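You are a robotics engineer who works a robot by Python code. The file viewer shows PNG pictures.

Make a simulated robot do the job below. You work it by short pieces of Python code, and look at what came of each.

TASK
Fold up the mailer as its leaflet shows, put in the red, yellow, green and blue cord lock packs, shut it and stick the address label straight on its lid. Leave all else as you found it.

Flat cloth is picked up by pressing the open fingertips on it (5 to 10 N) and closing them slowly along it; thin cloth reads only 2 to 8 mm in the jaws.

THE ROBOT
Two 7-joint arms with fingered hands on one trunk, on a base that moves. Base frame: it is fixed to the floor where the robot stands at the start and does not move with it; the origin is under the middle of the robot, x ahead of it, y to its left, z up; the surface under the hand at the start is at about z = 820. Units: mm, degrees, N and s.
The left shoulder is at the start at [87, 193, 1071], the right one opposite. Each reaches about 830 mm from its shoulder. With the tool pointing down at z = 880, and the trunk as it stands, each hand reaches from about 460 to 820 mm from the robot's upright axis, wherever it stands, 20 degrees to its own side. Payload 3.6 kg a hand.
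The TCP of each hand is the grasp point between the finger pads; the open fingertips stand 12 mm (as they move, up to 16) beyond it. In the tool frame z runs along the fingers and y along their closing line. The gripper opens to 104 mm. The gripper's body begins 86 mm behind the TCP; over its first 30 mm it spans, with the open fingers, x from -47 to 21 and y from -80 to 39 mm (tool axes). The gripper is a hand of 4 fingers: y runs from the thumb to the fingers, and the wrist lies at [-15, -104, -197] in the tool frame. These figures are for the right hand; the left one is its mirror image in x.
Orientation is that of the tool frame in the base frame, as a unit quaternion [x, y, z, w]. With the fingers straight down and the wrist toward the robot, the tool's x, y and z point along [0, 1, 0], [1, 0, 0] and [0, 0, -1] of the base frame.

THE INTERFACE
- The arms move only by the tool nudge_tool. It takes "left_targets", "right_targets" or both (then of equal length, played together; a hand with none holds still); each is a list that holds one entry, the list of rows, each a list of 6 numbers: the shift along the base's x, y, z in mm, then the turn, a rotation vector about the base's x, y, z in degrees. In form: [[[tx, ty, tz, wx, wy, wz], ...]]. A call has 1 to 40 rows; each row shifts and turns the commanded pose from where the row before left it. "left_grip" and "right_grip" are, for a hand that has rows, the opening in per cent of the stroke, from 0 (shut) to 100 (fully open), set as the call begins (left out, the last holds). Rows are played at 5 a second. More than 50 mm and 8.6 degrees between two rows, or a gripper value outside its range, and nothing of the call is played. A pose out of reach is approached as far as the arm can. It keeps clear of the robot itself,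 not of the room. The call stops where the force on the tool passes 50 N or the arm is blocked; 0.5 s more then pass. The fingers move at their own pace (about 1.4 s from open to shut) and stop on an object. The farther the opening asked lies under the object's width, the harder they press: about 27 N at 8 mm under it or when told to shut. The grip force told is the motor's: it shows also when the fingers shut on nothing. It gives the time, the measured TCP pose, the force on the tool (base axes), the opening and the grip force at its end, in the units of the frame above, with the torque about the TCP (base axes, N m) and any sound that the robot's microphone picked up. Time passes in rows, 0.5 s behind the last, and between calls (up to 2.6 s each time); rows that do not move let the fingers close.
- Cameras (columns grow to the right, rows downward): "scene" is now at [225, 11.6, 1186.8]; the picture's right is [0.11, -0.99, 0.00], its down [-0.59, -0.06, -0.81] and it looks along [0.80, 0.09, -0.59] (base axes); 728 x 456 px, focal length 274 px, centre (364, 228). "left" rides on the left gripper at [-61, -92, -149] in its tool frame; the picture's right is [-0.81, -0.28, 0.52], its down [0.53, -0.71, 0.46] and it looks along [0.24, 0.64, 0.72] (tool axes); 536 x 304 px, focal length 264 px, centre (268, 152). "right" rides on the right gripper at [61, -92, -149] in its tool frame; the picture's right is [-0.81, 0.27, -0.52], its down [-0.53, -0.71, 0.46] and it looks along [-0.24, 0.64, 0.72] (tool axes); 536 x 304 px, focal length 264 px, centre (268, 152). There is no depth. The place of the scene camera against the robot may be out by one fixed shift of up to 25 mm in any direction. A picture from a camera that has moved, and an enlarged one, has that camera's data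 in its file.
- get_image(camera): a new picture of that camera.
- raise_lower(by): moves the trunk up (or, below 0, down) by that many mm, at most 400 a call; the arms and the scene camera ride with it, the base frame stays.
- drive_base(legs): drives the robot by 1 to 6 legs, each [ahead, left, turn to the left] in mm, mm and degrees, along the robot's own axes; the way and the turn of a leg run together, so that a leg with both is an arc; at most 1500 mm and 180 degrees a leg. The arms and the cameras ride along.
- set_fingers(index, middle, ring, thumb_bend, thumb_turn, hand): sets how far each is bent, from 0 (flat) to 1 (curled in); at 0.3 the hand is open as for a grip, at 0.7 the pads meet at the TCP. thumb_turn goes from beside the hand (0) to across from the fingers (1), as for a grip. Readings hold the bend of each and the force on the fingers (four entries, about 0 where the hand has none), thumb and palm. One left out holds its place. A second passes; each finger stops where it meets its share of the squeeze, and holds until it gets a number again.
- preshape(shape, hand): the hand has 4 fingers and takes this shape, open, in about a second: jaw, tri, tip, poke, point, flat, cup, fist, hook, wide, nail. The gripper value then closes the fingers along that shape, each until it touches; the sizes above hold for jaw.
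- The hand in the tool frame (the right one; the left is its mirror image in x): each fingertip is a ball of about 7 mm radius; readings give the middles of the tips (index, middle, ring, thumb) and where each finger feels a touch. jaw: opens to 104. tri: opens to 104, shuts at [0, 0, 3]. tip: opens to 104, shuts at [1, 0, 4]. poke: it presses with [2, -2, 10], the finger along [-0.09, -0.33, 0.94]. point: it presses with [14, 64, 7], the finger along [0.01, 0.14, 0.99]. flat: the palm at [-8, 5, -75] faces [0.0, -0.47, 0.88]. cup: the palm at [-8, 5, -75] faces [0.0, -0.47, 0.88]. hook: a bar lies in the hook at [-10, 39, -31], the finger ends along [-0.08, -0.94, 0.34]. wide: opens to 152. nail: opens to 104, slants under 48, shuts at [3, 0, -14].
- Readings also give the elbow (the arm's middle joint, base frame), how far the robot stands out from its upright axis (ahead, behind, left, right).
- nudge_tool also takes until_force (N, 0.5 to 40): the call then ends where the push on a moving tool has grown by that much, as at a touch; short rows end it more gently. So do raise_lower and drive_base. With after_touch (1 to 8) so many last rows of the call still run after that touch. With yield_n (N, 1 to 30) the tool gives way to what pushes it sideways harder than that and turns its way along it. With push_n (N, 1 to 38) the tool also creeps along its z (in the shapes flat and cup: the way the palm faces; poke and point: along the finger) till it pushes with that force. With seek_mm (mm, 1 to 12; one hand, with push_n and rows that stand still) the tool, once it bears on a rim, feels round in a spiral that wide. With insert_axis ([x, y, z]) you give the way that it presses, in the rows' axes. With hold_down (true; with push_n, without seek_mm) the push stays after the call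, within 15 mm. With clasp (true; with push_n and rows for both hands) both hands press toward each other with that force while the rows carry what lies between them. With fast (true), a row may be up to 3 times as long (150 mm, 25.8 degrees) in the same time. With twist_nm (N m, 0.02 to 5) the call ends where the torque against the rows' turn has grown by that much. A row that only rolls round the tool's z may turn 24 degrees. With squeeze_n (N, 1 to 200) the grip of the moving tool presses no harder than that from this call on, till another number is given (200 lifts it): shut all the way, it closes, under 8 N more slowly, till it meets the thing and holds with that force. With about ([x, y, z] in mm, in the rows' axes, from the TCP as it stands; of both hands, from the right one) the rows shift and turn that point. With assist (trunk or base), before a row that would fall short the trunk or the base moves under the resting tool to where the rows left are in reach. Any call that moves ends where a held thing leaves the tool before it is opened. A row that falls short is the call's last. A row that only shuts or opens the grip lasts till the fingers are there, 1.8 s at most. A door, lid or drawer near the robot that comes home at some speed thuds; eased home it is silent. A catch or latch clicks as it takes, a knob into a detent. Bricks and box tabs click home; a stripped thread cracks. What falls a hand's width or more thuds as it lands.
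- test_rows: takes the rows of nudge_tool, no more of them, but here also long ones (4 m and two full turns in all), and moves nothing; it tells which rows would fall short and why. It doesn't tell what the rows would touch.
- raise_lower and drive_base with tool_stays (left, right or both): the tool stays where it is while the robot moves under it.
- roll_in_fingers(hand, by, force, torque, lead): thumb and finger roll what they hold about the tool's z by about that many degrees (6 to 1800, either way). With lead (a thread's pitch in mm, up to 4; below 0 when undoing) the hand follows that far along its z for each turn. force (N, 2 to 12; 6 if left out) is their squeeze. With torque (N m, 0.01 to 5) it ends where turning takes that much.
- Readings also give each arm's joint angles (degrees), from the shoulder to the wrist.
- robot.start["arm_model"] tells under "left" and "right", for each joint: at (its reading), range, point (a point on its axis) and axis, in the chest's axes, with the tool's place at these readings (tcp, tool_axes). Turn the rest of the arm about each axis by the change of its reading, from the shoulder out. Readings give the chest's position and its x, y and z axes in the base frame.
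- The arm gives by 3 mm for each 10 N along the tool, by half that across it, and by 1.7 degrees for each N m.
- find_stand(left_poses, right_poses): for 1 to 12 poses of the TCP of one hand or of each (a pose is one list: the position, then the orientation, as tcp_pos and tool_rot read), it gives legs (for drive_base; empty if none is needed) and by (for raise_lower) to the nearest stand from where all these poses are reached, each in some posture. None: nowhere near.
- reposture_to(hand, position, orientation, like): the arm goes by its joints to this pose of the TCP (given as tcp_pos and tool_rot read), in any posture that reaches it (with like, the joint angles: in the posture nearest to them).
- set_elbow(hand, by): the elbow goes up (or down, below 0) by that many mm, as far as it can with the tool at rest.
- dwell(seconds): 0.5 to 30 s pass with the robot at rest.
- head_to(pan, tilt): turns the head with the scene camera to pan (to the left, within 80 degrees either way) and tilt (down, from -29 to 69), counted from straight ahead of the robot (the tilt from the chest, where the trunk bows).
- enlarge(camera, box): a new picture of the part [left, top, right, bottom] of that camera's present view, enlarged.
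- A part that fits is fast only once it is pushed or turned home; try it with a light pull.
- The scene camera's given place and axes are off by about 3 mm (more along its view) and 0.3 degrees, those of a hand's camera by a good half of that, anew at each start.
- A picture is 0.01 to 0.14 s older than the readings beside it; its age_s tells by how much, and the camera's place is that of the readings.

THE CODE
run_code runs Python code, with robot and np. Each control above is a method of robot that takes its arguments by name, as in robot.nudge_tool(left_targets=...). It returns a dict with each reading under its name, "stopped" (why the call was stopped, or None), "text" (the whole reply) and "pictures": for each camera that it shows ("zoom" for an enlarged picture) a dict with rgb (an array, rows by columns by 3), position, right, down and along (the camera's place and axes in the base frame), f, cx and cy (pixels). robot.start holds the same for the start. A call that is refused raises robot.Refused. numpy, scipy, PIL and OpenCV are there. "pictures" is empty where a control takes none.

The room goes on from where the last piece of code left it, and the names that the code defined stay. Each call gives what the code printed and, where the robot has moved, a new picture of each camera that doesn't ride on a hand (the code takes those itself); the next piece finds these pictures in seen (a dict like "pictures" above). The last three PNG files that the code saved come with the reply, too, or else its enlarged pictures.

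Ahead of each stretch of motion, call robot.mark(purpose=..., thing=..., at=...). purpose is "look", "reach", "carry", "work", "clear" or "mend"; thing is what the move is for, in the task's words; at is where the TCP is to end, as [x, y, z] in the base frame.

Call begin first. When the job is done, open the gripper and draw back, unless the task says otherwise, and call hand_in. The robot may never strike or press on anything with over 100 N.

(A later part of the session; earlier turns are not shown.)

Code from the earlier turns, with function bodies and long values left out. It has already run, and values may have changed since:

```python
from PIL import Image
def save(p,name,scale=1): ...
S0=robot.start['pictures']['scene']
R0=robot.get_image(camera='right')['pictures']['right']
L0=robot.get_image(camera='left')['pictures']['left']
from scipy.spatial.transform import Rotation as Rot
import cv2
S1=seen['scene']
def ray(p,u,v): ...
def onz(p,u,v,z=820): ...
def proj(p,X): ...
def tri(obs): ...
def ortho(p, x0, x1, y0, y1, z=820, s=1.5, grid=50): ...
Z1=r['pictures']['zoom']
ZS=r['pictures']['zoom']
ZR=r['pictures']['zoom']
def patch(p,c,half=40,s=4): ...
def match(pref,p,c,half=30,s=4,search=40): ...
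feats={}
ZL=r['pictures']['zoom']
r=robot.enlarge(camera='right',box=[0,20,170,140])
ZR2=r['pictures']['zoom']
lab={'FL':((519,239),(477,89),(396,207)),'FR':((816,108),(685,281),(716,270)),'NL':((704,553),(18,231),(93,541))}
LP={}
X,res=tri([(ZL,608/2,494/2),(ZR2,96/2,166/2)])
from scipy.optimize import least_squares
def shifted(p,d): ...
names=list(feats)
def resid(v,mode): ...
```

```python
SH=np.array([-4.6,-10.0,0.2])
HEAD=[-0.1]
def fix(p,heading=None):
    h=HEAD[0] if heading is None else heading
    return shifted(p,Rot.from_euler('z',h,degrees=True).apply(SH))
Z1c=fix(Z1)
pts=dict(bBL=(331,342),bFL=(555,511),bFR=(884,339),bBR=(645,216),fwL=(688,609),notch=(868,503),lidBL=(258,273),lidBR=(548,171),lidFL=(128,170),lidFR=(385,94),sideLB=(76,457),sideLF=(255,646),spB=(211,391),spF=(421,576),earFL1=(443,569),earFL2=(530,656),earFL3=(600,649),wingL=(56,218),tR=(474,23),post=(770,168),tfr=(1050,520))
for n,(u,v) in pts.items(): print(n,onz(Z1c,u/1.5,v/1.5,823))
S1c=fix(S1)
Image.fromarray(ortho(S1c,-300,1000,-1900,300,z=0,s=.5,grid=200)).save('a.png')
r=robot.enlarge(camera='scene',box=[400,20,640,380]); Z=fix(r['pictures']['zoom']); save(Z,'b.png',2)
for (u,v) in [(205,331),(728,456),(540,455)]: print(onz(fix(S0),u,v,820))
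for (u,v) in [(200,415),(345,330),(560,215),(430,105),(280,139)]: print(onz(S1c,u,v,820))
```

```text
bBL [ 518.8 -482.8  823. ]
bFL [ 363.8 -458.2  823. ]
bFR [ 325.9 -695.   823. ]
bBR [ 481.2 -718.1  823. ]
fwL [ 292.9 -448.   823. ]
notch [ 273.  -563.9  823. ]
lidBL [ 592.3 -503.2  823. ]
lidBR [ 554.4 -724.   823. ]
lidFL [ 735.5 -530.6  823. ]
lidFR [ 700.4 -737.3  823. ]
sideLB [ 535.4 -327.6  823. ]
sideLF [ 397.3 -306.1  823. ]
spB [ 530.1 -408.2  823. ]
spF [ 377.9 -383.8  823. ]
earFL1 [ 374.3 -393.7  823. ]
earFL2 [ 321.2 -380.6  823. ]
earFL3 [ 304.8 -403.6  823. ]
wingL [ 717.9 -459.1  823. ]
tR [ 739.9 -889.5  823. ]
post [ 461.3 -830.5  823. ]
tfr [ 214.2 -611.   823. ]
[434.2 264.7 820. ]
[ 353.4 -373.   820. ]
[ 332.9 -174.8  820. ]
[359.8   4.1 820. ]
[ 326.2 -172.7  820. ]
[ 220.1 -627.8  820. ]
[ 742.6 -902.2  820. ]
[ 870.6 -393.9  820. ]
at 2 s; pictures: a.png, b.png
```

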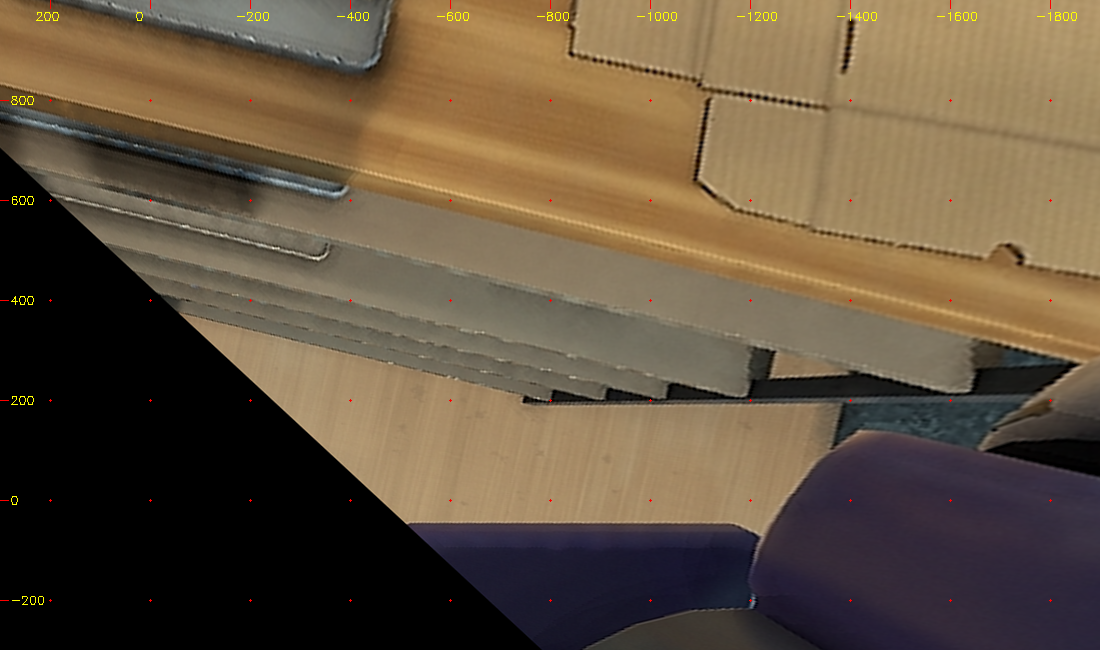

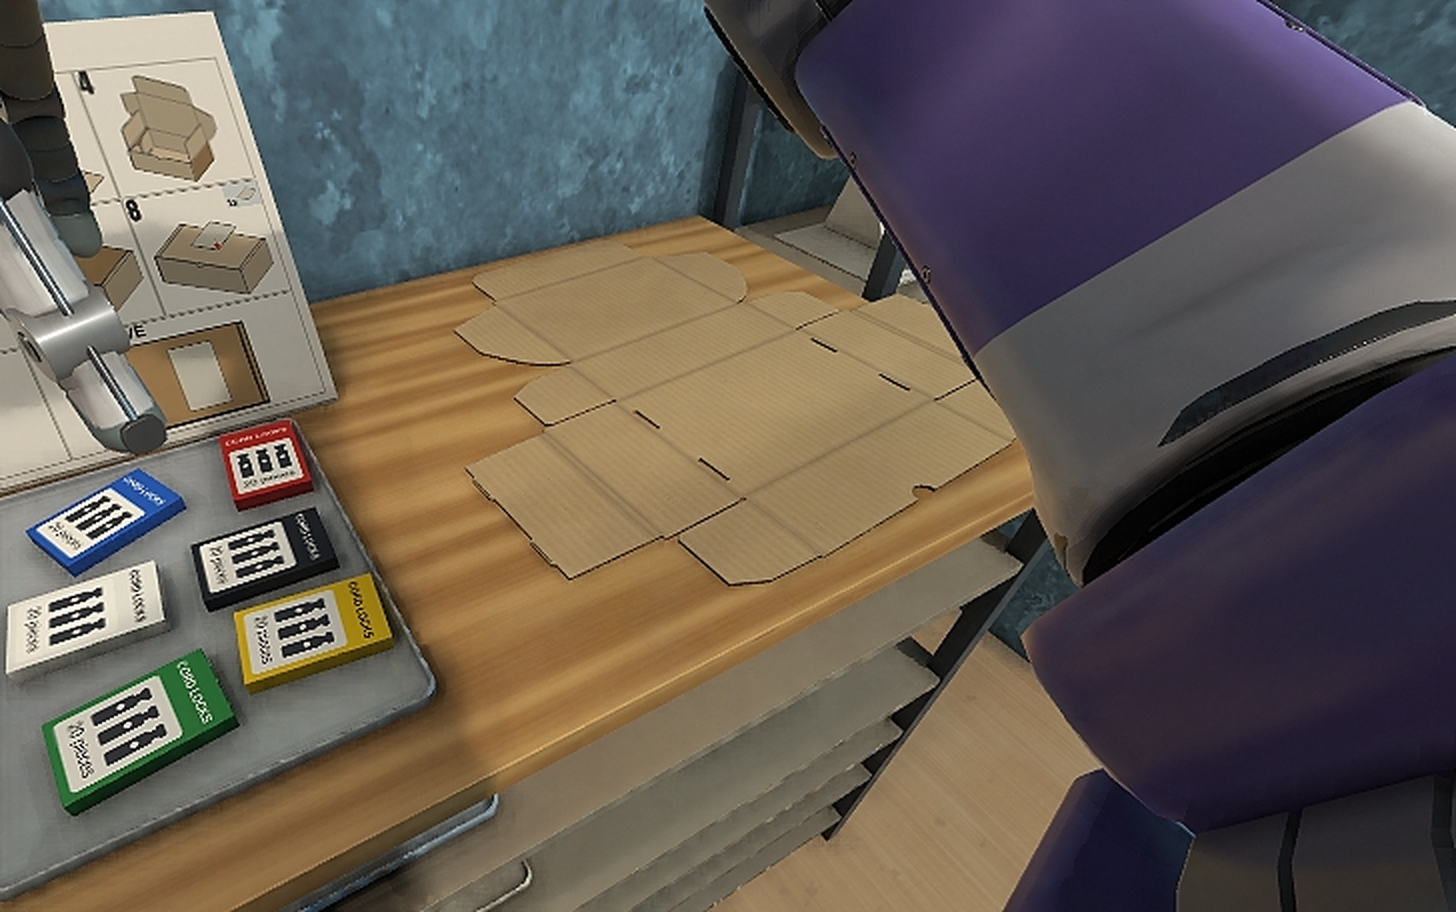

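```python
AM=robot.start['arm_model']
def rotm(a,th):
    K=np.array([[0,-a[2],a[1]],[a[2],0,-a[0]],[-a[1],a[0],0]]); return np.eye(3)+np.sin(th)*K+(1-np.cos(th))*K@K
class Arm:
    def __init__(s,side):
        m=AM[side]; s.q0=np.array(m['at']); s.rng=np.array(m['range']); s.P=np.array(m['point']); s.A=np.array(m['axis']); s.A/=np.linalg.norm(s.A,axis=1)[:,None]
        s.t=np.array(m['tcp']); s.R=np.array(m['tool_axes']).T
        u,_,vt=np.linalg.svd(s.R); s.R=u@vt
    def fk(s,q):
        R=np.eye(3);t=np.zeros(3);Ps=[];As=[]
        for i in range(7):
            Ps.append(R@s.P[i]+t);As.append(R@s.A[i])
            Ri=rotm(s.A[i],np.radians(q[i]-s.q0[i])); t=t+R@(s.P[i]-Ri@s.P[i]); R=R@Ri
        return R@s.t+t,R@s.R,np.array(Ps),np.array(As)
    def ik(s,p,R,q,it=60,margin=2):
        q=np.array(q,float); lo=s.rng[:,0]+margin; hi=s.rng[:,1]-margin; q=np.clip(q,lo,hi)
        for k in range(it):
            t,Rt,Ps,As=s.fk(q)
            e=np.r_[p-t,200*Rot.from_matrix(R@Rt.T).as_rotvec()]
            if np.linalg.norm(e)<.3: break
            J=np.vstack([np.cross(As,t-Ps).T,200*As.T])
            free=np.ones(7)
            for _ in range(3):
                Jf=J*free
                dq=np.degrees(Jf.T@np.linalg.solve(Jf@Jf.T+100*np.eye(6),e))
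                bad=((q>=hi-1e-6)&(dq>0))|((q<=lo+1e-6)&(dq<0))
                if not bad.any(): break
                free[bad]=0
            dq*=min(1,15/max(1e-9,np.abs(dq).max())); q=np.clip(q+dq,lo,hi)
        return q,np.linalg.norm(e)
ARM={k:Arm(k) for k in ('left','right')}
ST=dict(robot.start)
def chest(st): return np.array(st['chest position']),np.array(st['chest axes']).T
c,Rc=chest(ST)
for k in ARM:
    t,R,Ps,As=ARM[k].fk(ST[k+'_joint angles']); print(k,c+Rc@t,'\n',c+Ps@Rc.T); print('in tool',(Ps-t)@R, np.round(As@R,2).tolist())
print(robot.find_stand(left_poses=[[430,-520,835,.707,.707,0,0]],right_poses=[[410,-680,835,.707,.707,0,0]])['text'])
```

```text
left [ 463.7  340.8 1043.1] 
 [[  87.1  124.8 1070.4]
 [  87.1  192.8 1070.4]
 [ 120.7  277.1 1047.4]
 [ 218.8  471.8 1015.4]
 [ 276.3  449.9 1090. ]
 [ 359.3  356.  1240.4]
 [ 392.5  355.9 1196.5]]
in tool [[-216.3 -376.5  -27.1]
 [-148.3 -376.5  -27.1]
 [ -64.  -342.9   -4.1]
 [ 130.8 -245.    27.8]
 [ 108.9 -187.5  -46.8]
 [  15.  -104.5 -197.2]
 [  15.   -71.4 -153.4]] [[-1.0, 0.0, 0.0], [0.0, 0.56, -0.83], [-0.9, -0.36, -0.25], [-0.43, 0.65, 0.63], [0.48, -0.42, 0.77], [-0.86, -0.41, 0.31], [0.0, -0.6, -0.8]]
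right [ 409.   -98.  1074.8] 
 [[  87.1 -124.4 1070.4]
 [  87.1 -192.4 1070.4]
 [ 157.9 -251.4 1086.7]
 [ 334.5 -370.3 1143.8]
 [ 341.4 -289.1 1195.8]
 [ 304.7 -112.6 1272.1]
 [ 337.8 -112.7 1228.2]]
in tool [[ -26.6 -321.9    4.6]
 [ -94.6 -321.8    4.7]
 [-153.6 -251.1  -11.5]
 [-272.4  -74.4  -68.4]
 [-191.4  -67.6 -120.6]
 [ -15.  -104.5 -197.3]
 [ -15.   -71.3 -153.4]] [[-1.0, 0.0, 0.0], [0.0, 0.22, 0.97], [-0.63, 0.76, -0.17], [-0.43, -0.53, -0.73], [0.9, -0.19, -0.39], [0.09, -0.8, 0.6], [0.0, 0.6, 0.8]]
legs: [[0.0, -300.0, 0.0]]
by: 0.0
at 2 s; pictures: scene
```

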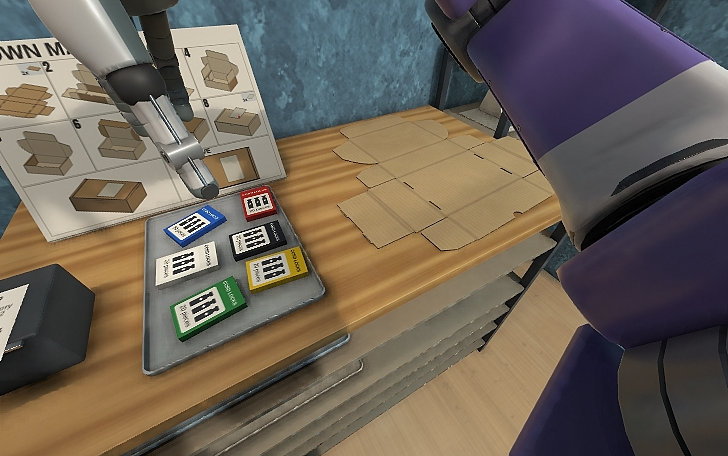

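```python
def upd(r,show=True,hands=('left','right')):
    global ST
    ST=dict(ST); ST.update({k:v for k,v in r.items() if k!='pictures'})
    HEAD[0]=ST['robot x, y, heading'][2]
    return r
robot.mark(purpose='reach',thing='mailer',at=[251,-631,1076])
r=upd(robot.drive_base(legs=[[-97,-480,-9]])); print(r['stopped'],r['robot x, y, heading'])
r=upd(robot.head_to(pan=0,tilt=48)); print(r['text'])
```

```text
None [-140.8, -485.6, -9.5]
time_s: 8.5
left_tcp_pos: [374.9, -222.8, 1042.9]
left_tool_rot: [0.764, 0.645, 0.0, 0.0]
left_contact_force: [0.4, 0.2, 0.2]
left_ft_torque: [0.03, 0.01, -0.03]
left_gripper_width: 103.7
left_finger_force: 0.1
left_shape: jaw
left_bend: [0.3, 0.3, 0.3, 0.3, 0.97]
left_finger forces: [0.1, 0.0, 0.0, 0.0, 0.1, 0.0]
left_fingertips: [[-6.4, 57.4, 2.7], [11.4, 58.9, 4.1], [28.1, 60.3, -0.3], [-0.2, -59.1, 2.4]]
left_joint angles: [89.9, 64.2, -8.7, 117.9, 72.8, -111.0, 30.9]
left_elbow: [154.3, -55.0, 1015.8]
right_tcp_pos: [249.4, -645.6, 1075.4]
right_tool_rot: [0.763, 0.646, 0.0, 0.001]
right_contact_force: [0.7, -0.2, 0.6]
right_ft_torque: [-0.03, -0.02, 0.02]
right_gripper_width: 103.4
right_finger_force: 0.0
right_shape: jaw
right_bend: [0.3, 0.3, 0.3, 0.3, 0.97]
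right_finger forces: [0.0, 0.0, 0.1, 0.0, 0.0, 0.0]
right_fingertips: [[5.5, 58.0, 3.3], [-11.3, 59.1, 4.2], [-28.0, 58.3, 0.3], [0.1, -58.9, 1.9]]
right_joint angles: [137.2, 39.1, -56.6, 130.0, -93.6, 115.2, -95.4]
right_elbow: [128.9, -902.8, 1145.2]
trunk travel left (down, up): [-300.0, 236.0]
robot x, y, heading: [-140.9, -485.8, -9.5]
stands out: [539.0, 284.0, 549.0, 444.0]
chest position: [-69.0, -493.1, 1082.7]
chest axes: [[0.815, -0.1379, -0.5628], [0.1669, 0.986, 0.0], [0.5549, -0.0939, 0.8266]]
head pan, tilt: [0.0, 47.9]
at 8 s; pictures: scene
```

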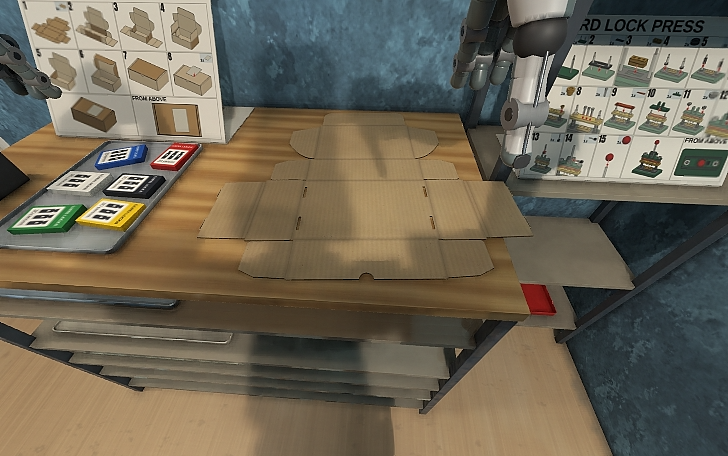

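```python
def zoom(box,cam='scene'):
    p=robot.enlarge(camera=cam,box=box)['pictures']['zoom']
    return fix(p) if cam=='scene' else p
def pic(cam='scene'):
    p=robot.get_image(camera=cam)['pictures'][cam]
    return fix(p) if cam=='scene' else p
S2=pic(); print(S2['position'],np.round(S2['along'],3).tolist())
ZA=zoom([190,160,390,285]); save(ZA,'a.png',2)
ZB=zoom([350,160,550,285]); save(ZB,'b.png',2)
ZC=zoom([265,95,465,195]); save(ZC,'c.png',2)
```

```text
[  66.2 -526.4 1165.9] [0.66, -0.112, -0.742]
at 8 s; pictures: a.png, b.png, c.png
```

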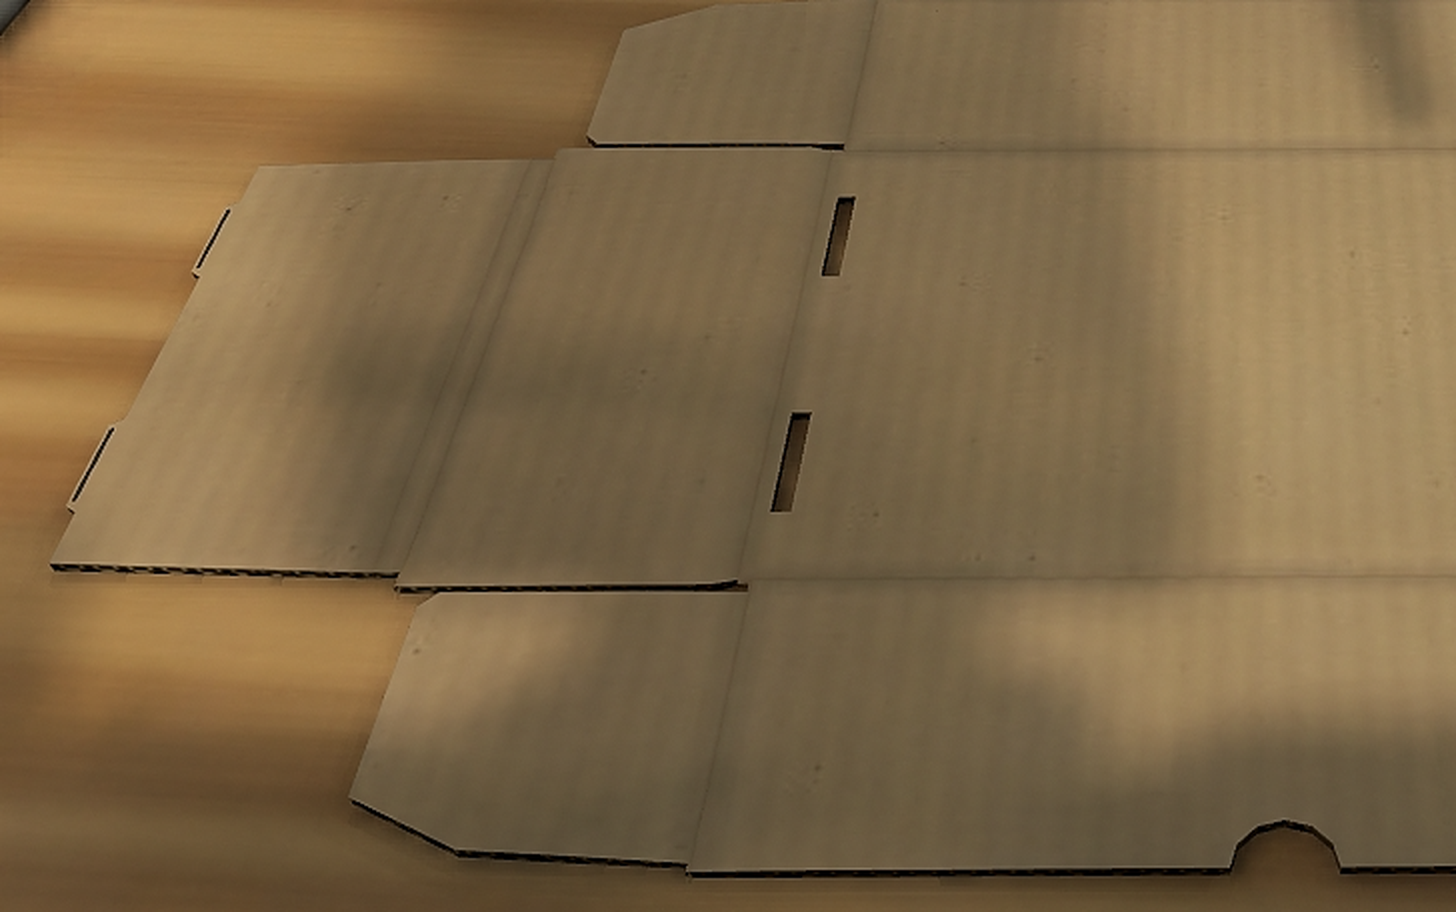

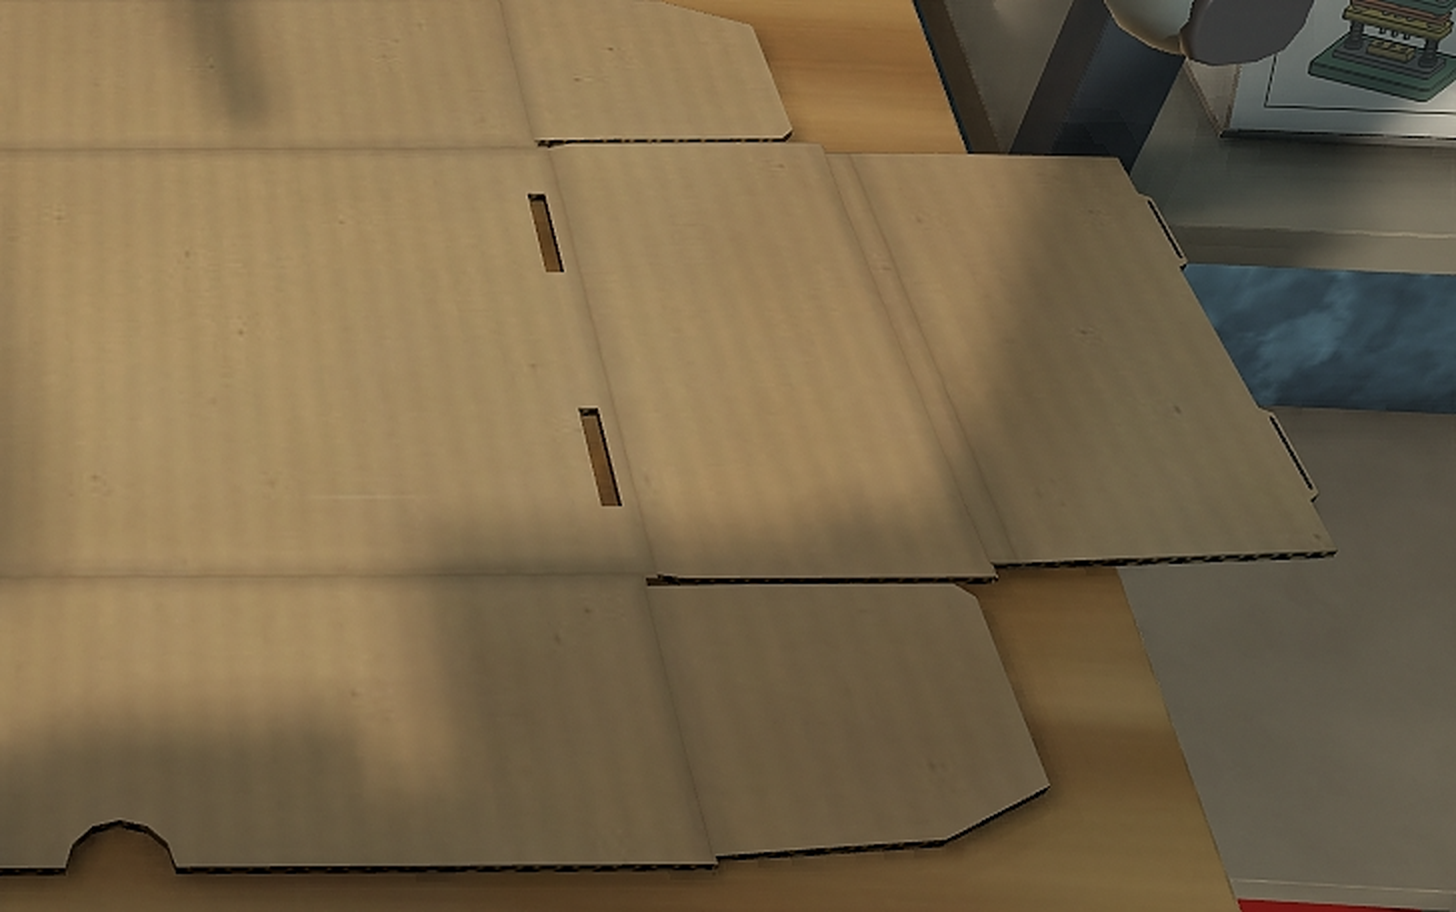

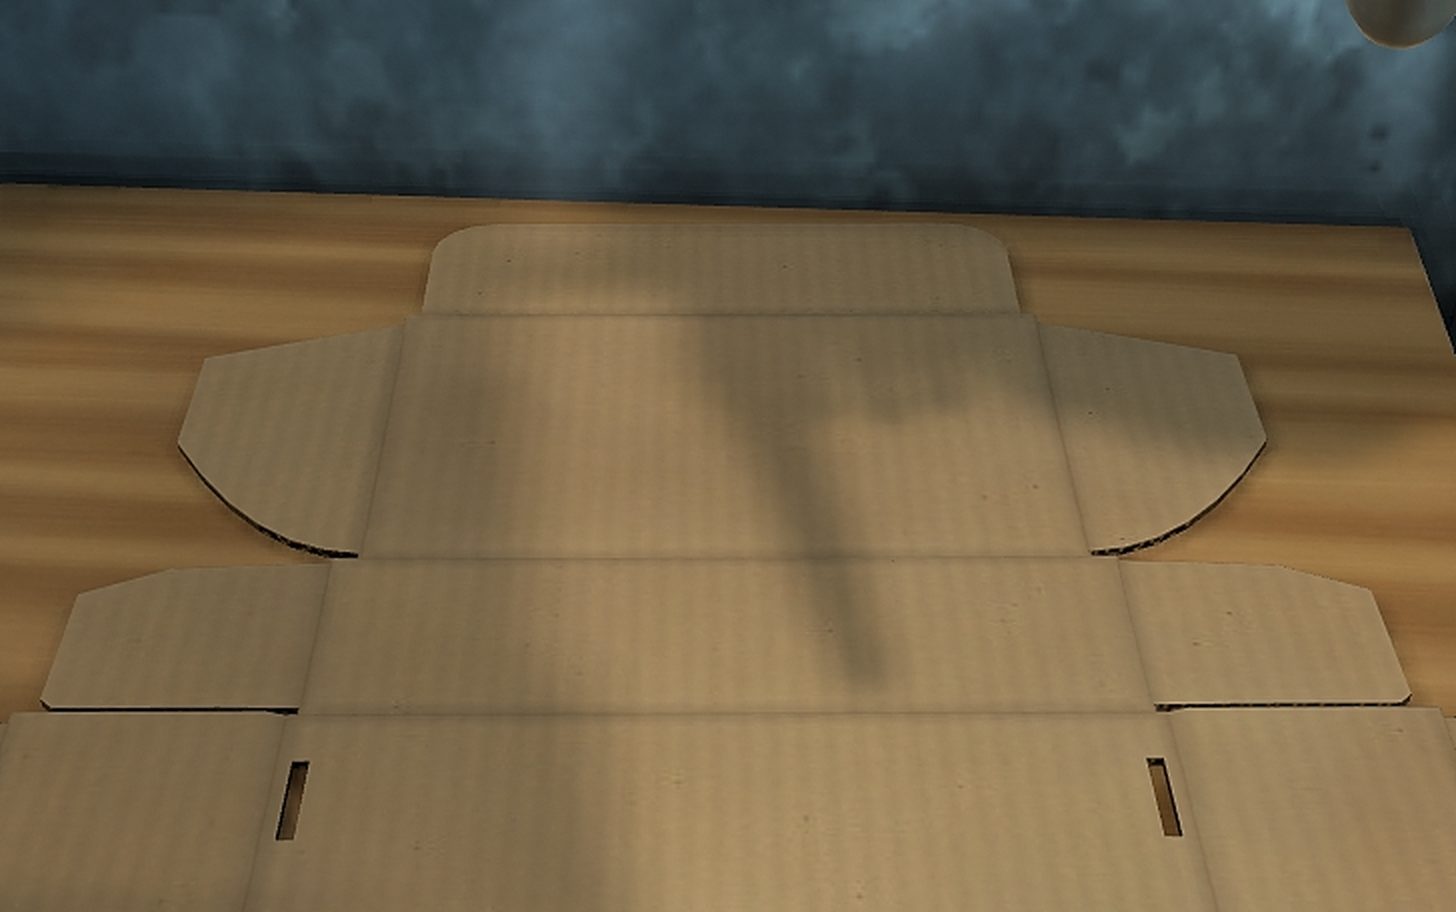

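```python
R2=pic('right');L2=pic('left'); save(R2,'a.png',2); save(L2,'b.png',2)
```

```text
at 8 s; pictures: a.png, b.png
```

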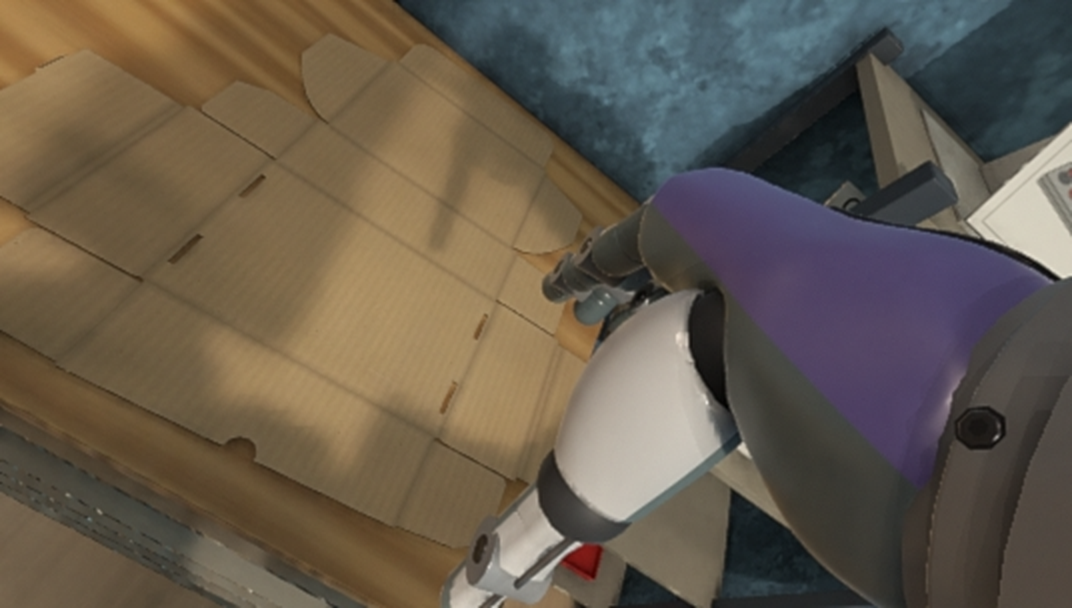

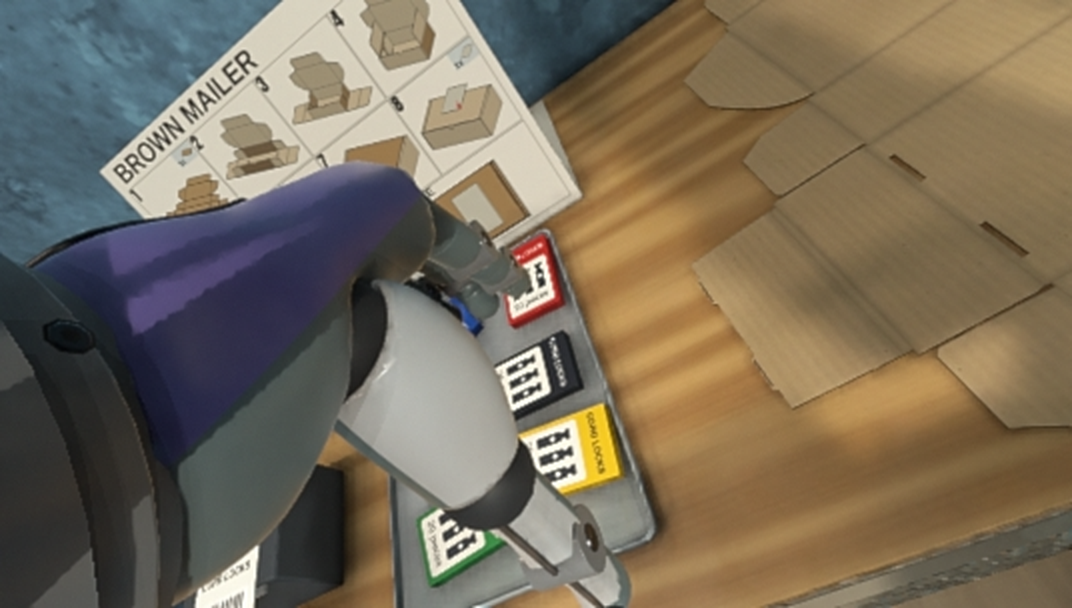

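```python
T={}
obs={
'bFL':[(Z1c,555/1.5,511/1.5),(ZA,748/2,583/2)],
'bBL':[(Z1c,331/1.5,341/1.5),(ZA,844/2,146/2)],
'bFR':[(Z1c,883/1.5,337/1.5),(ZB,647/2,578/2)],
'bBR':[(Z1c,644/1.5,215/1.5),(ZB,538/2,143/2)],
'slotLF_f':[(Z1c,522/1.5,478/1.5),(ZA,771/2,512/2)],
'slotLB_b':[(Z1c,372/1.5,356/1.5),(ZA,856/2,197/2)],
'sideLB':[(Z1c,76/1.5,456/1.5),(ZA,259/2,166/2)],
'sideLF':[(Z1c,255/1.5,644/1.5),(ZA,51/2,563/2)],
'spF':[(Z1c,421/1.5,575/1.5),(ZA,396/2,586/2)],
'spB':[(Z1c,208/1.5,391/1.5),(ZA,556/2,149/2)],
'earFL2':[(Z1c,530/1.5,654/1.5),(ZA,351/2,798/2)],
'earFL3':[(Z1c,599/1.5,648/1.5),(ZA,456/2,849/2)],
'fwL':[(Z1c,691/1.5,608/1.5),(ZA,687/2,871/2)],
'notchL':[(Z1c,853/1.5,510/1.5),(ZA,1230/2,868/2)],
'notchR':[(Z1c,886/1.5,491/1.5),(ZA,1341/2,867/2)],
'earBL':[(Z1c,160/1.5,334/1.5),(ZC,79/2,594/2)],
'wingL1':[(Z1c,55/1.5,217/1.5),(ZC,206/2,358/2)],
'wingL2':[(Z1c,102/1.5,258/1.5),(ZC,178/2,442/2)],
'lidBL':[(Z1c,259/1.5,272/1.5),(ZC,358/2,553/2)],
'lidFL':[(Z1c,128/1.5,168/1.5),(ZC,423/2,314/2)],
'sideRB':[(Z1c,820/1.5,156/1.5),(ZB,1118/2,158/2)],
'earBR':[(Z1c,654/1.5,153/1.5),(ZB,752/2,26/2)],
'tableBR':[(Z1c,474/1.5,23/1.5),(ZC,1410/2,228/2)],
}
for n,o in obs.items():
    X,res=tri(o);T[n]=X;print(n,X,res,' onz',onz(*o[1],823))
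ZL2=zoom([330,60,536,220],'left'); save(ZL2,'a.png',2)
ZR3=zoom([0,10,290,290],'right'); save(ZR3,'b.png',2)
```

```text
bFL [ 364.7 -459.5  822.3] [array([-0.3, -0.7]), array([-0.2,  1.1])]  onz [ 364.8 -459.7  823. ]
bBL [ 520.5 -484.9  821.7] [array([0. , 0.1]), array([-0. , -0.2])]  onz [ 518.8 -485.1  823. ]
bFR [ 326.2 -693.9  824.1] [array([0.3, 0.6]), array([ 0.1, -1.1])]  onz [ 326.5 -694.2  823. ]
bBR [ 482.4 -719.6  822.1] [array([0.1, 0.6]), array([ 0.1, -1.1])]  onz [ 480.4 -718.8  823. ]
slotLF_f [ 386.  -464.9  823.4] [array([0.4, 1. ]), array([ 0.1, -1.5])]  onz [ 385.4 -464.8  823. ]
slotLB_b [ 495.2 -487.7  823.8] [array([0. , 0.1]), array([-0. , -0.3])]  onz [ 496.1 -487.6  823. ]
sideLB [ 535.7 -327.9  823.4] [array([-0.1, -0.2]), array([-0. ,  0.2])]  onz [ 536.6 -327.6  823. ]
sideLF [ 396.6 -305.7  824.2] [array([0.4, 1. ]), array([ 0.1, -1.4])]  onz [ 397. -305.  823.]
spF [ 377.  -382.8  824.1] [array([0.4, 1.1]), array([ 0.1, -1.6])]  onz [ 377.  -382.4  823. ]
spB [ 530.8 -406.9  823.1] [array([0. , 0.2]), array([-0. , -0.4])]  onz [ 530.7 -406.9  823. ]
earFL2 [ 320.9 -380.4  823.7] [array([0.5, 1. ]), array([ 0.2, -1.6])]  onz [ 320.7 -380.1  823. ]
earFL3 [ 304.7 -402.8  823.7] [array([0.4, 0.8]), array([ 0.2, -1.2])]  onz [ 304.6 -402.5  823. ]
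fwL [ 291.7 -448.3  823.7] [array([0.3, 0.6]), array([ 0.1, -1.1])]  onz [ 291.7 -448.1  823. ]
notchL [ 275.  -554.5  822.8] [array([0.3, 0.6]), array([ 0.1, -1.2])]  onz [ 274.4 -554.3  823. ]
notchR [ 270.7 -576.   823.9] [array([0.3, 0.4]), array([ 0. , -0.8])]  onz [ 270.9 -576.1  823. ]
earBL [ 584.5 -423.1  823. ] [array([-0.1, -0.2]), array([-0. ,  0.1])]  onz [ 584.7 -423.1  823. ]
wingL1 [ 719.  -459.4  822.7] [array([0.1, 0.5]), array([-0. , -0.7])]  onz [ 717.5 -459.4  823. ]
wingL2 [ 665.1 -450.6  822.5] [array([-0.1, -0.4]), array([-0. ,  0.4])]  onz [ 664.8 -450.7  823. ]
lidBL [ 593.2 -504.9  822.5] [array([0. , 0.1]), array([-0. , -0.2])]  onz [ 592.2 -504.9  823. ]
lidFL [ 740.  -534.4  821.1] [array([0.1, 0.3]), array([-0. , -0.6])]  onz [ 735.7 -534.3  823. ]
sideRB [ 449.7 -875.4  820.7] [array([-0. , -0.2]), array([-0.1,  0.3])]  onz [ 447.5 -873.3  823. ]
earBR [ 524.7 -799.2  821.3] [array([-0. , -0.4]), array([-0.1,  0.5])]  onz [ 523.  -798.1  823. ]
tableBR [ 753.  -908.4  815.4] [array([-0. , -0.6]), array([-0.2,  0.8])]  onz [ 739.5 -900.8  823. ]
at 8 s; pictures: a.png, b.png
```

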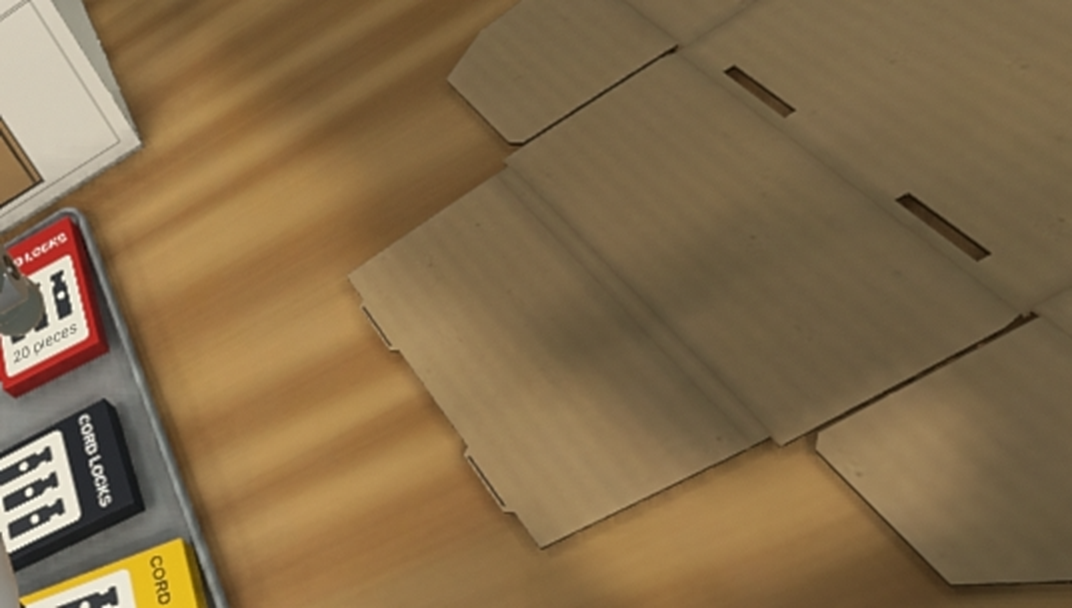

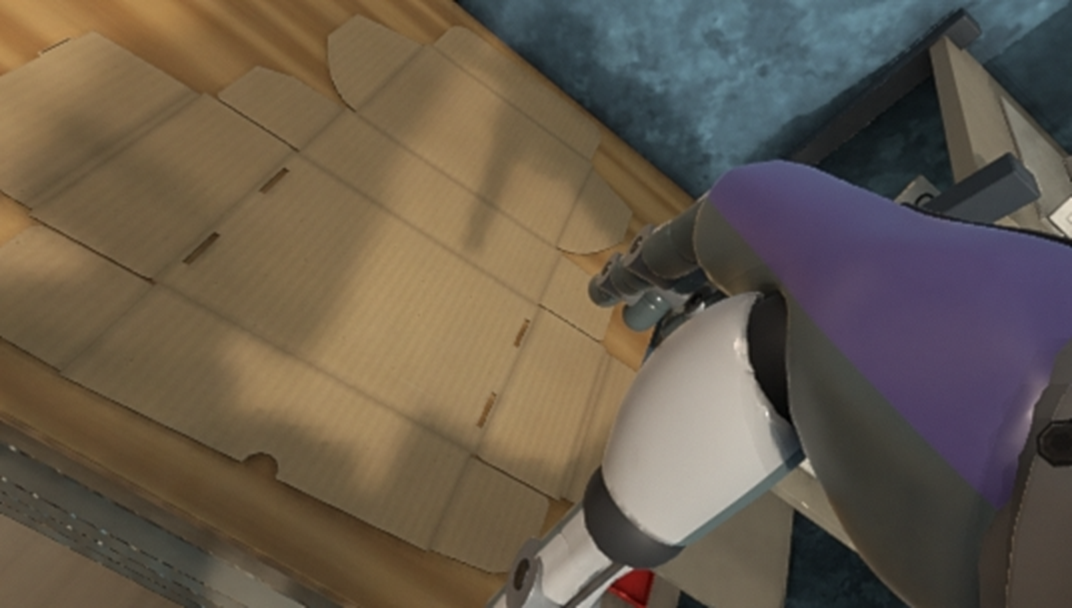

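```python
W0=np.array([422.6,-589.3,820.0]); WA=-9.0
RW=Rot.from_euler('z',WA,degrees=True).as_matrix()
def toW(X): return (np.array(X,float)-W0)@RW
def frW(x): return W0+np.array(x,float)@RW.T
def camW(p):
    q=dict(p); q['position']=toW(p['position'])
    for k in('right','down','along'): q[k]=np.array(p[k])@RW
    return q
def w(p,u,v,z=3,s=2): return onz(camW(p),u/s,v/s,z)
for n,(p,u,v) in dict(sideCreaseLF=(ZA,742,578),sideCreaseLB=(ZA,831,152),earCreaseLF=(ZA,748,592),earCreaseLF2=(ZA,688,862),fw=(ZA,687,871),fcrease=(ZA,1100,578),bcrease=(ZA,1100,150),sp1=(ZA,402,574),sp2=(ZA,378,570),inF=(ZA,51,563),inB=(ZA,259,166),tab1=(ZA,67,505),tab2=(ZA,108,425),slotA=(ZA,771,512),slotB=(ZA,790,512),slotC=(ZA,812,412),outF=(ZA,396,586),ear1=(ZA,437,593),ear2=(ZA,416,606),ear3=(ZA,351,798),ear4=(ZA,456,849),
  sideCreaseRF=(ZB,658,575),sideCreaseRB=(ZB,551,150),sp1R=(ZB,992,562),sp2R=(ZB,1016,560),inFR=(ZB,1336,550),inBR=(ZB,1118,158),slotRA=(ZB,621,505),slotRB=(ZB,602,505),fwR=(ZB,717,863),
  lidhL=(ZC,358,557),lidhR=(ZC,1092,556),lidfL=(ZC,406,316),lidfR=(ZC,1036,315),tuckL=(ZC,423,314),tuckR=(ZC,1018,313),tuckEnd=(ZC,720,224),tuckc=(ZC,480,226),wing0=(ZC,402,325),wing1=(ZC,206,358),wing2=(ZC,178,442),wing3=(ZC,260,522),wing1R=(ZC,1238,354),wing2R=(ZC,1266,437),bwL=(ZC,329,558),earB1=(ZC,175,569),earB2=(ZC,79,594),earB3=(ZC,41,698)).items(): print(n,w(p,u,v))
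for n,(p,u,v,s) in dict(tR1=(ZB,968,152,2),tR2=(ZB,1238,900,2),tBR=(ZC,1410,228,2),tB=(ZC,0,183,2),tFR=(S2,529,315,1),tF=(S2,0,283,1),trayFR=(S2,120,251,1),trayBR=(S2,203,143,1),leaf=(S2,226,142,1),leafb=(S2,252,108,1)).items(): print(n,w(p,u,v,0,s))
print('robot',toW([*ST['robot x, y, heading'][:2],820]))
ZD=zoom([440,0,728,260]); save(ZD,'a.png',2)
ZR4=zoom([340,0,536,140],'right'); save(ZR4,'b.png',2)
```

```text
sideCreaseLF [-75.9 120.5   3. ]
sideCreaseLB [ 76.1 121.2   3. ]
earCreaseLF [-80.  118.5   3. ]
earCreaseLF2 [-149.3  119.1    3. ]
fw [-151.3  119.     3. ]
fcrease [-76.8  40.5   3. ]
bcrease [76.1 47.4  3. ]
sp1 [-73.9 196.9   3. ]
sp2 [-72.7 202.6   3. ]
inF [-69.8 276.8   3. ]
inB [ 71.7 276.3   3. ]
tab1 [-52.2 280.    3. ]
tab2 [-26.5 280.3   3. ]
slotA [-56.2 117.1   3. ]
slotB [-56.3 112.8   3. ]
slotC [-24.  112.3   3. ]
outF [-77.4 197.2   3. ]
ear1 [-79.5 187.6   3. ]
ear2 [-83.1 191.2   3. ]
ear3 [-133.4  190.6    3. ]
ear4 [-145.7  166.1    3. ]
sideCreaseRF [ -77.7 -121.2    3. ]
sideCreaseRB [  74.2 -121.9    3. ]
sp1R [ -74.7 -197.2    3. ]
sp2R [ -74.2 -202.8    3. ]
inFR [ -72.1 -276.1    3. ]
inBR [  69.  -276.6    3. ]
slotRA [ -56.6 -116.9    3. ]
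slotRB [ -56.6 -112.5    3. ]
fwR [-152.1 -118.2    3. ]
lidhL [152.2 109.6   3. ]
lidhR [ 150.3 -110.8    3. ]
lidfL [299.2 109.2   3. ]
lidfR [ 297.5 -111.3    3. ]
tuckL [300.6 103.3   3. ]
tuckR [ 299.  -105.1    3. ]
tuckEnd [367.8  -1.4   3. ]
tuckc [367.1  88.    3. ]
wing0 [292.9 109.9   3. ]
wing1 [271.  174.4   3. ]
wing2 [217.5 174.8   3. ]
wing3 [171.3 141.8   3. ]
wing1R [ 269.7 -176.9    3. ]
wing2R [ 216.7 -176.2    3. ]
bwL [151.8 118.3   3. ]
earB1 [146.6 163.5   3. ]
earB2 [134.1 189.5   3. ]
earB3 [ 84.9 190.    3. ]
tR1 [  75.9 -238.4    0. ]
tR2 [-159.9 -220.5   -0. ]
tBR [ 368.  -260.4    0. ]
tB [411.7 277.5   0. ]
tFR [-207.3 -213.7    0. ]
tF [-150.7  528.7    0. ]
trayFR [-94.5 389.6   0. ]
trayBR [225.2 380.8   0. ]
leaf [229.1 327.8   0. ]
leafb [409.  313.4   0. ]
robot [-572.8   14.1    0. ]
at 8 s; pictures: a.png, b.png
```

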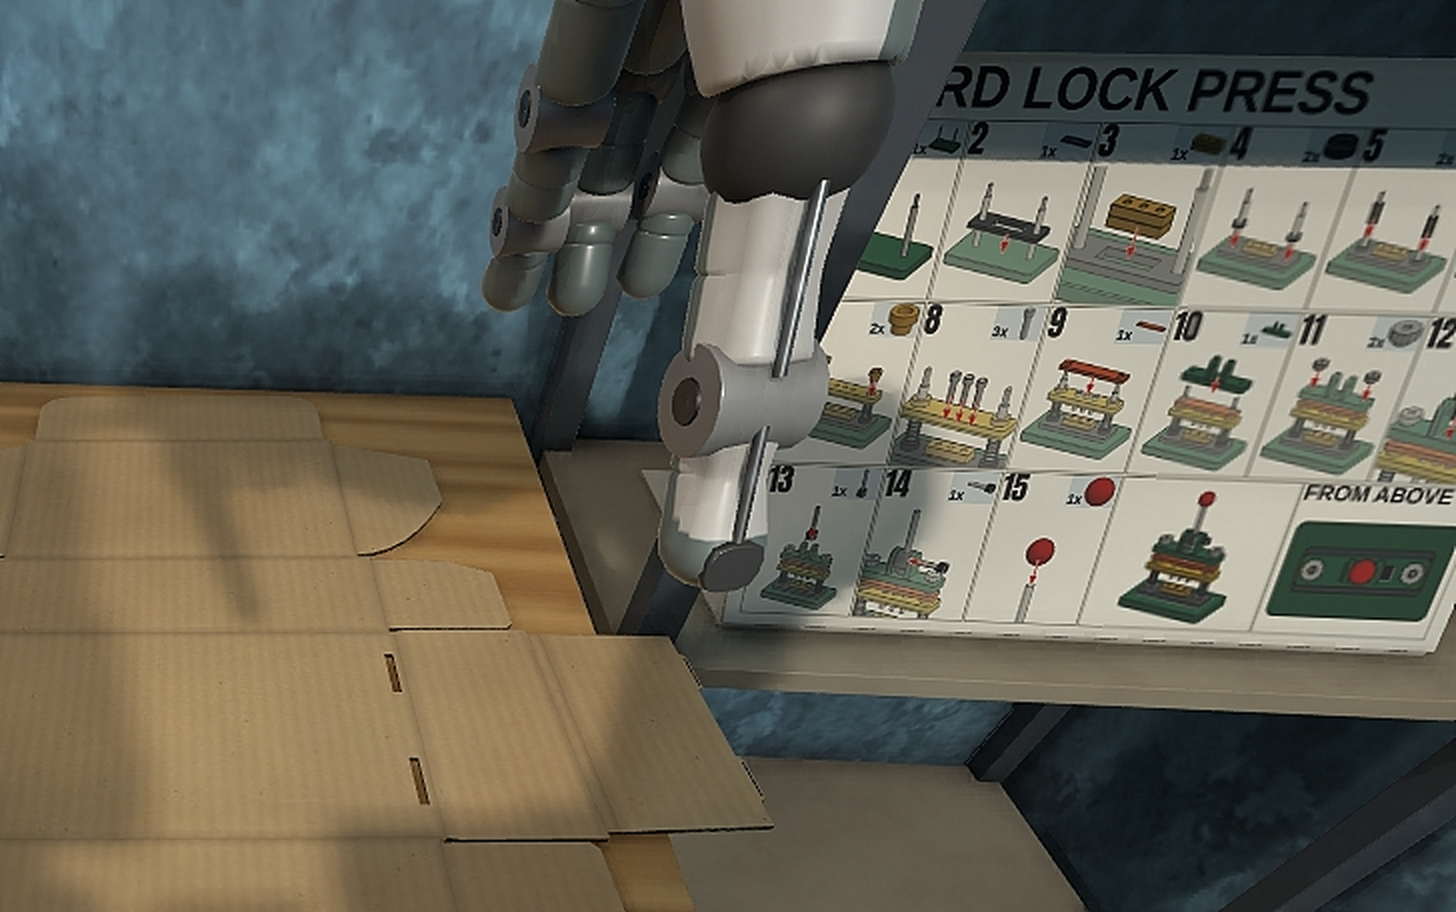

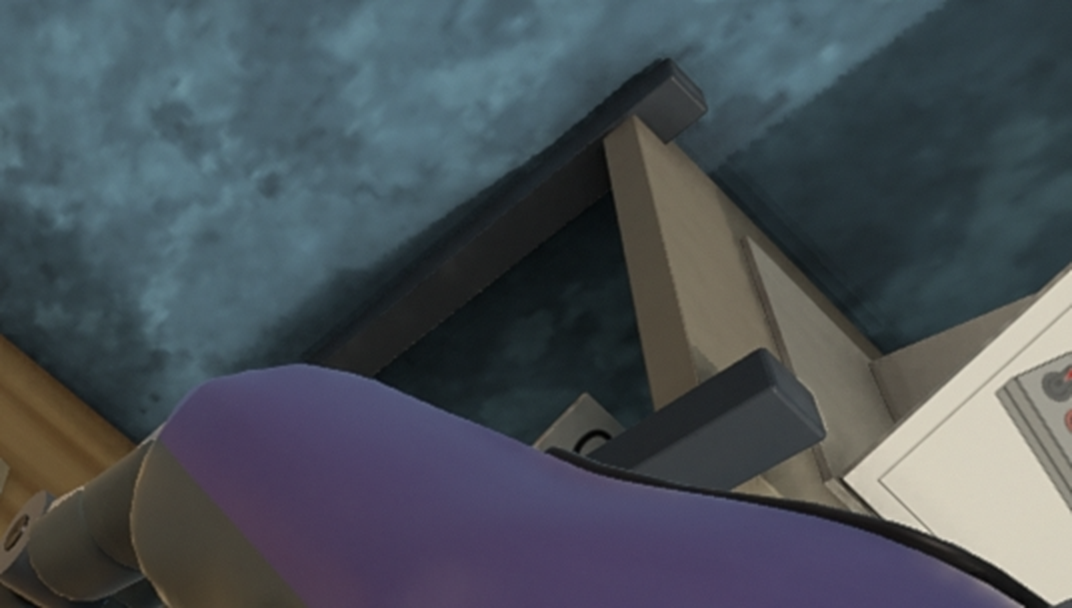

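```python
def plan_x(o1,o2):
    (a,d),(b,e)=ray(camW(o1[0]),*o1[1:]),ray(camW(o2[0]),*o2[1:])
    t=np.linalg.solve(np.array([d[:2],-e[:2]]).T,(b-a)[:2]); return a+d*t[0], b+e*t[1]
print('post FL edge',plan_x((ZD,640/2,633/2),(Z1c,783/1.5,165/1.5)))
print('post top',plan_x((ZD,900/2,60/2),(ZR4,765/2,350/2)),plan_x((ZD,980/2,0/2),(ZR4,824/2,436/2)))
Z=zoom([485,110,565,175]); save(Z,'a.png',1.5)
Z=zoom([200,220,330,304],'right'); save(Z,'b.png',2)
Z=zoom([0,40,90,110]); save(Z,'c.png',1.5)
```

```text
post FL edge (array([  90.1, -272.1,  -10.7]), array([  90.1, -272.1,  -11.5]))
post top (array([ 293.1, -399.6,  225.9]), array([ 293.1, -399.6,  290.7])) (array([  66.5, -277.8,  284.2]), array([  66.5, -277.8,  332.5]))
at 8 s; pictures: a.png, b.png, c.png
```

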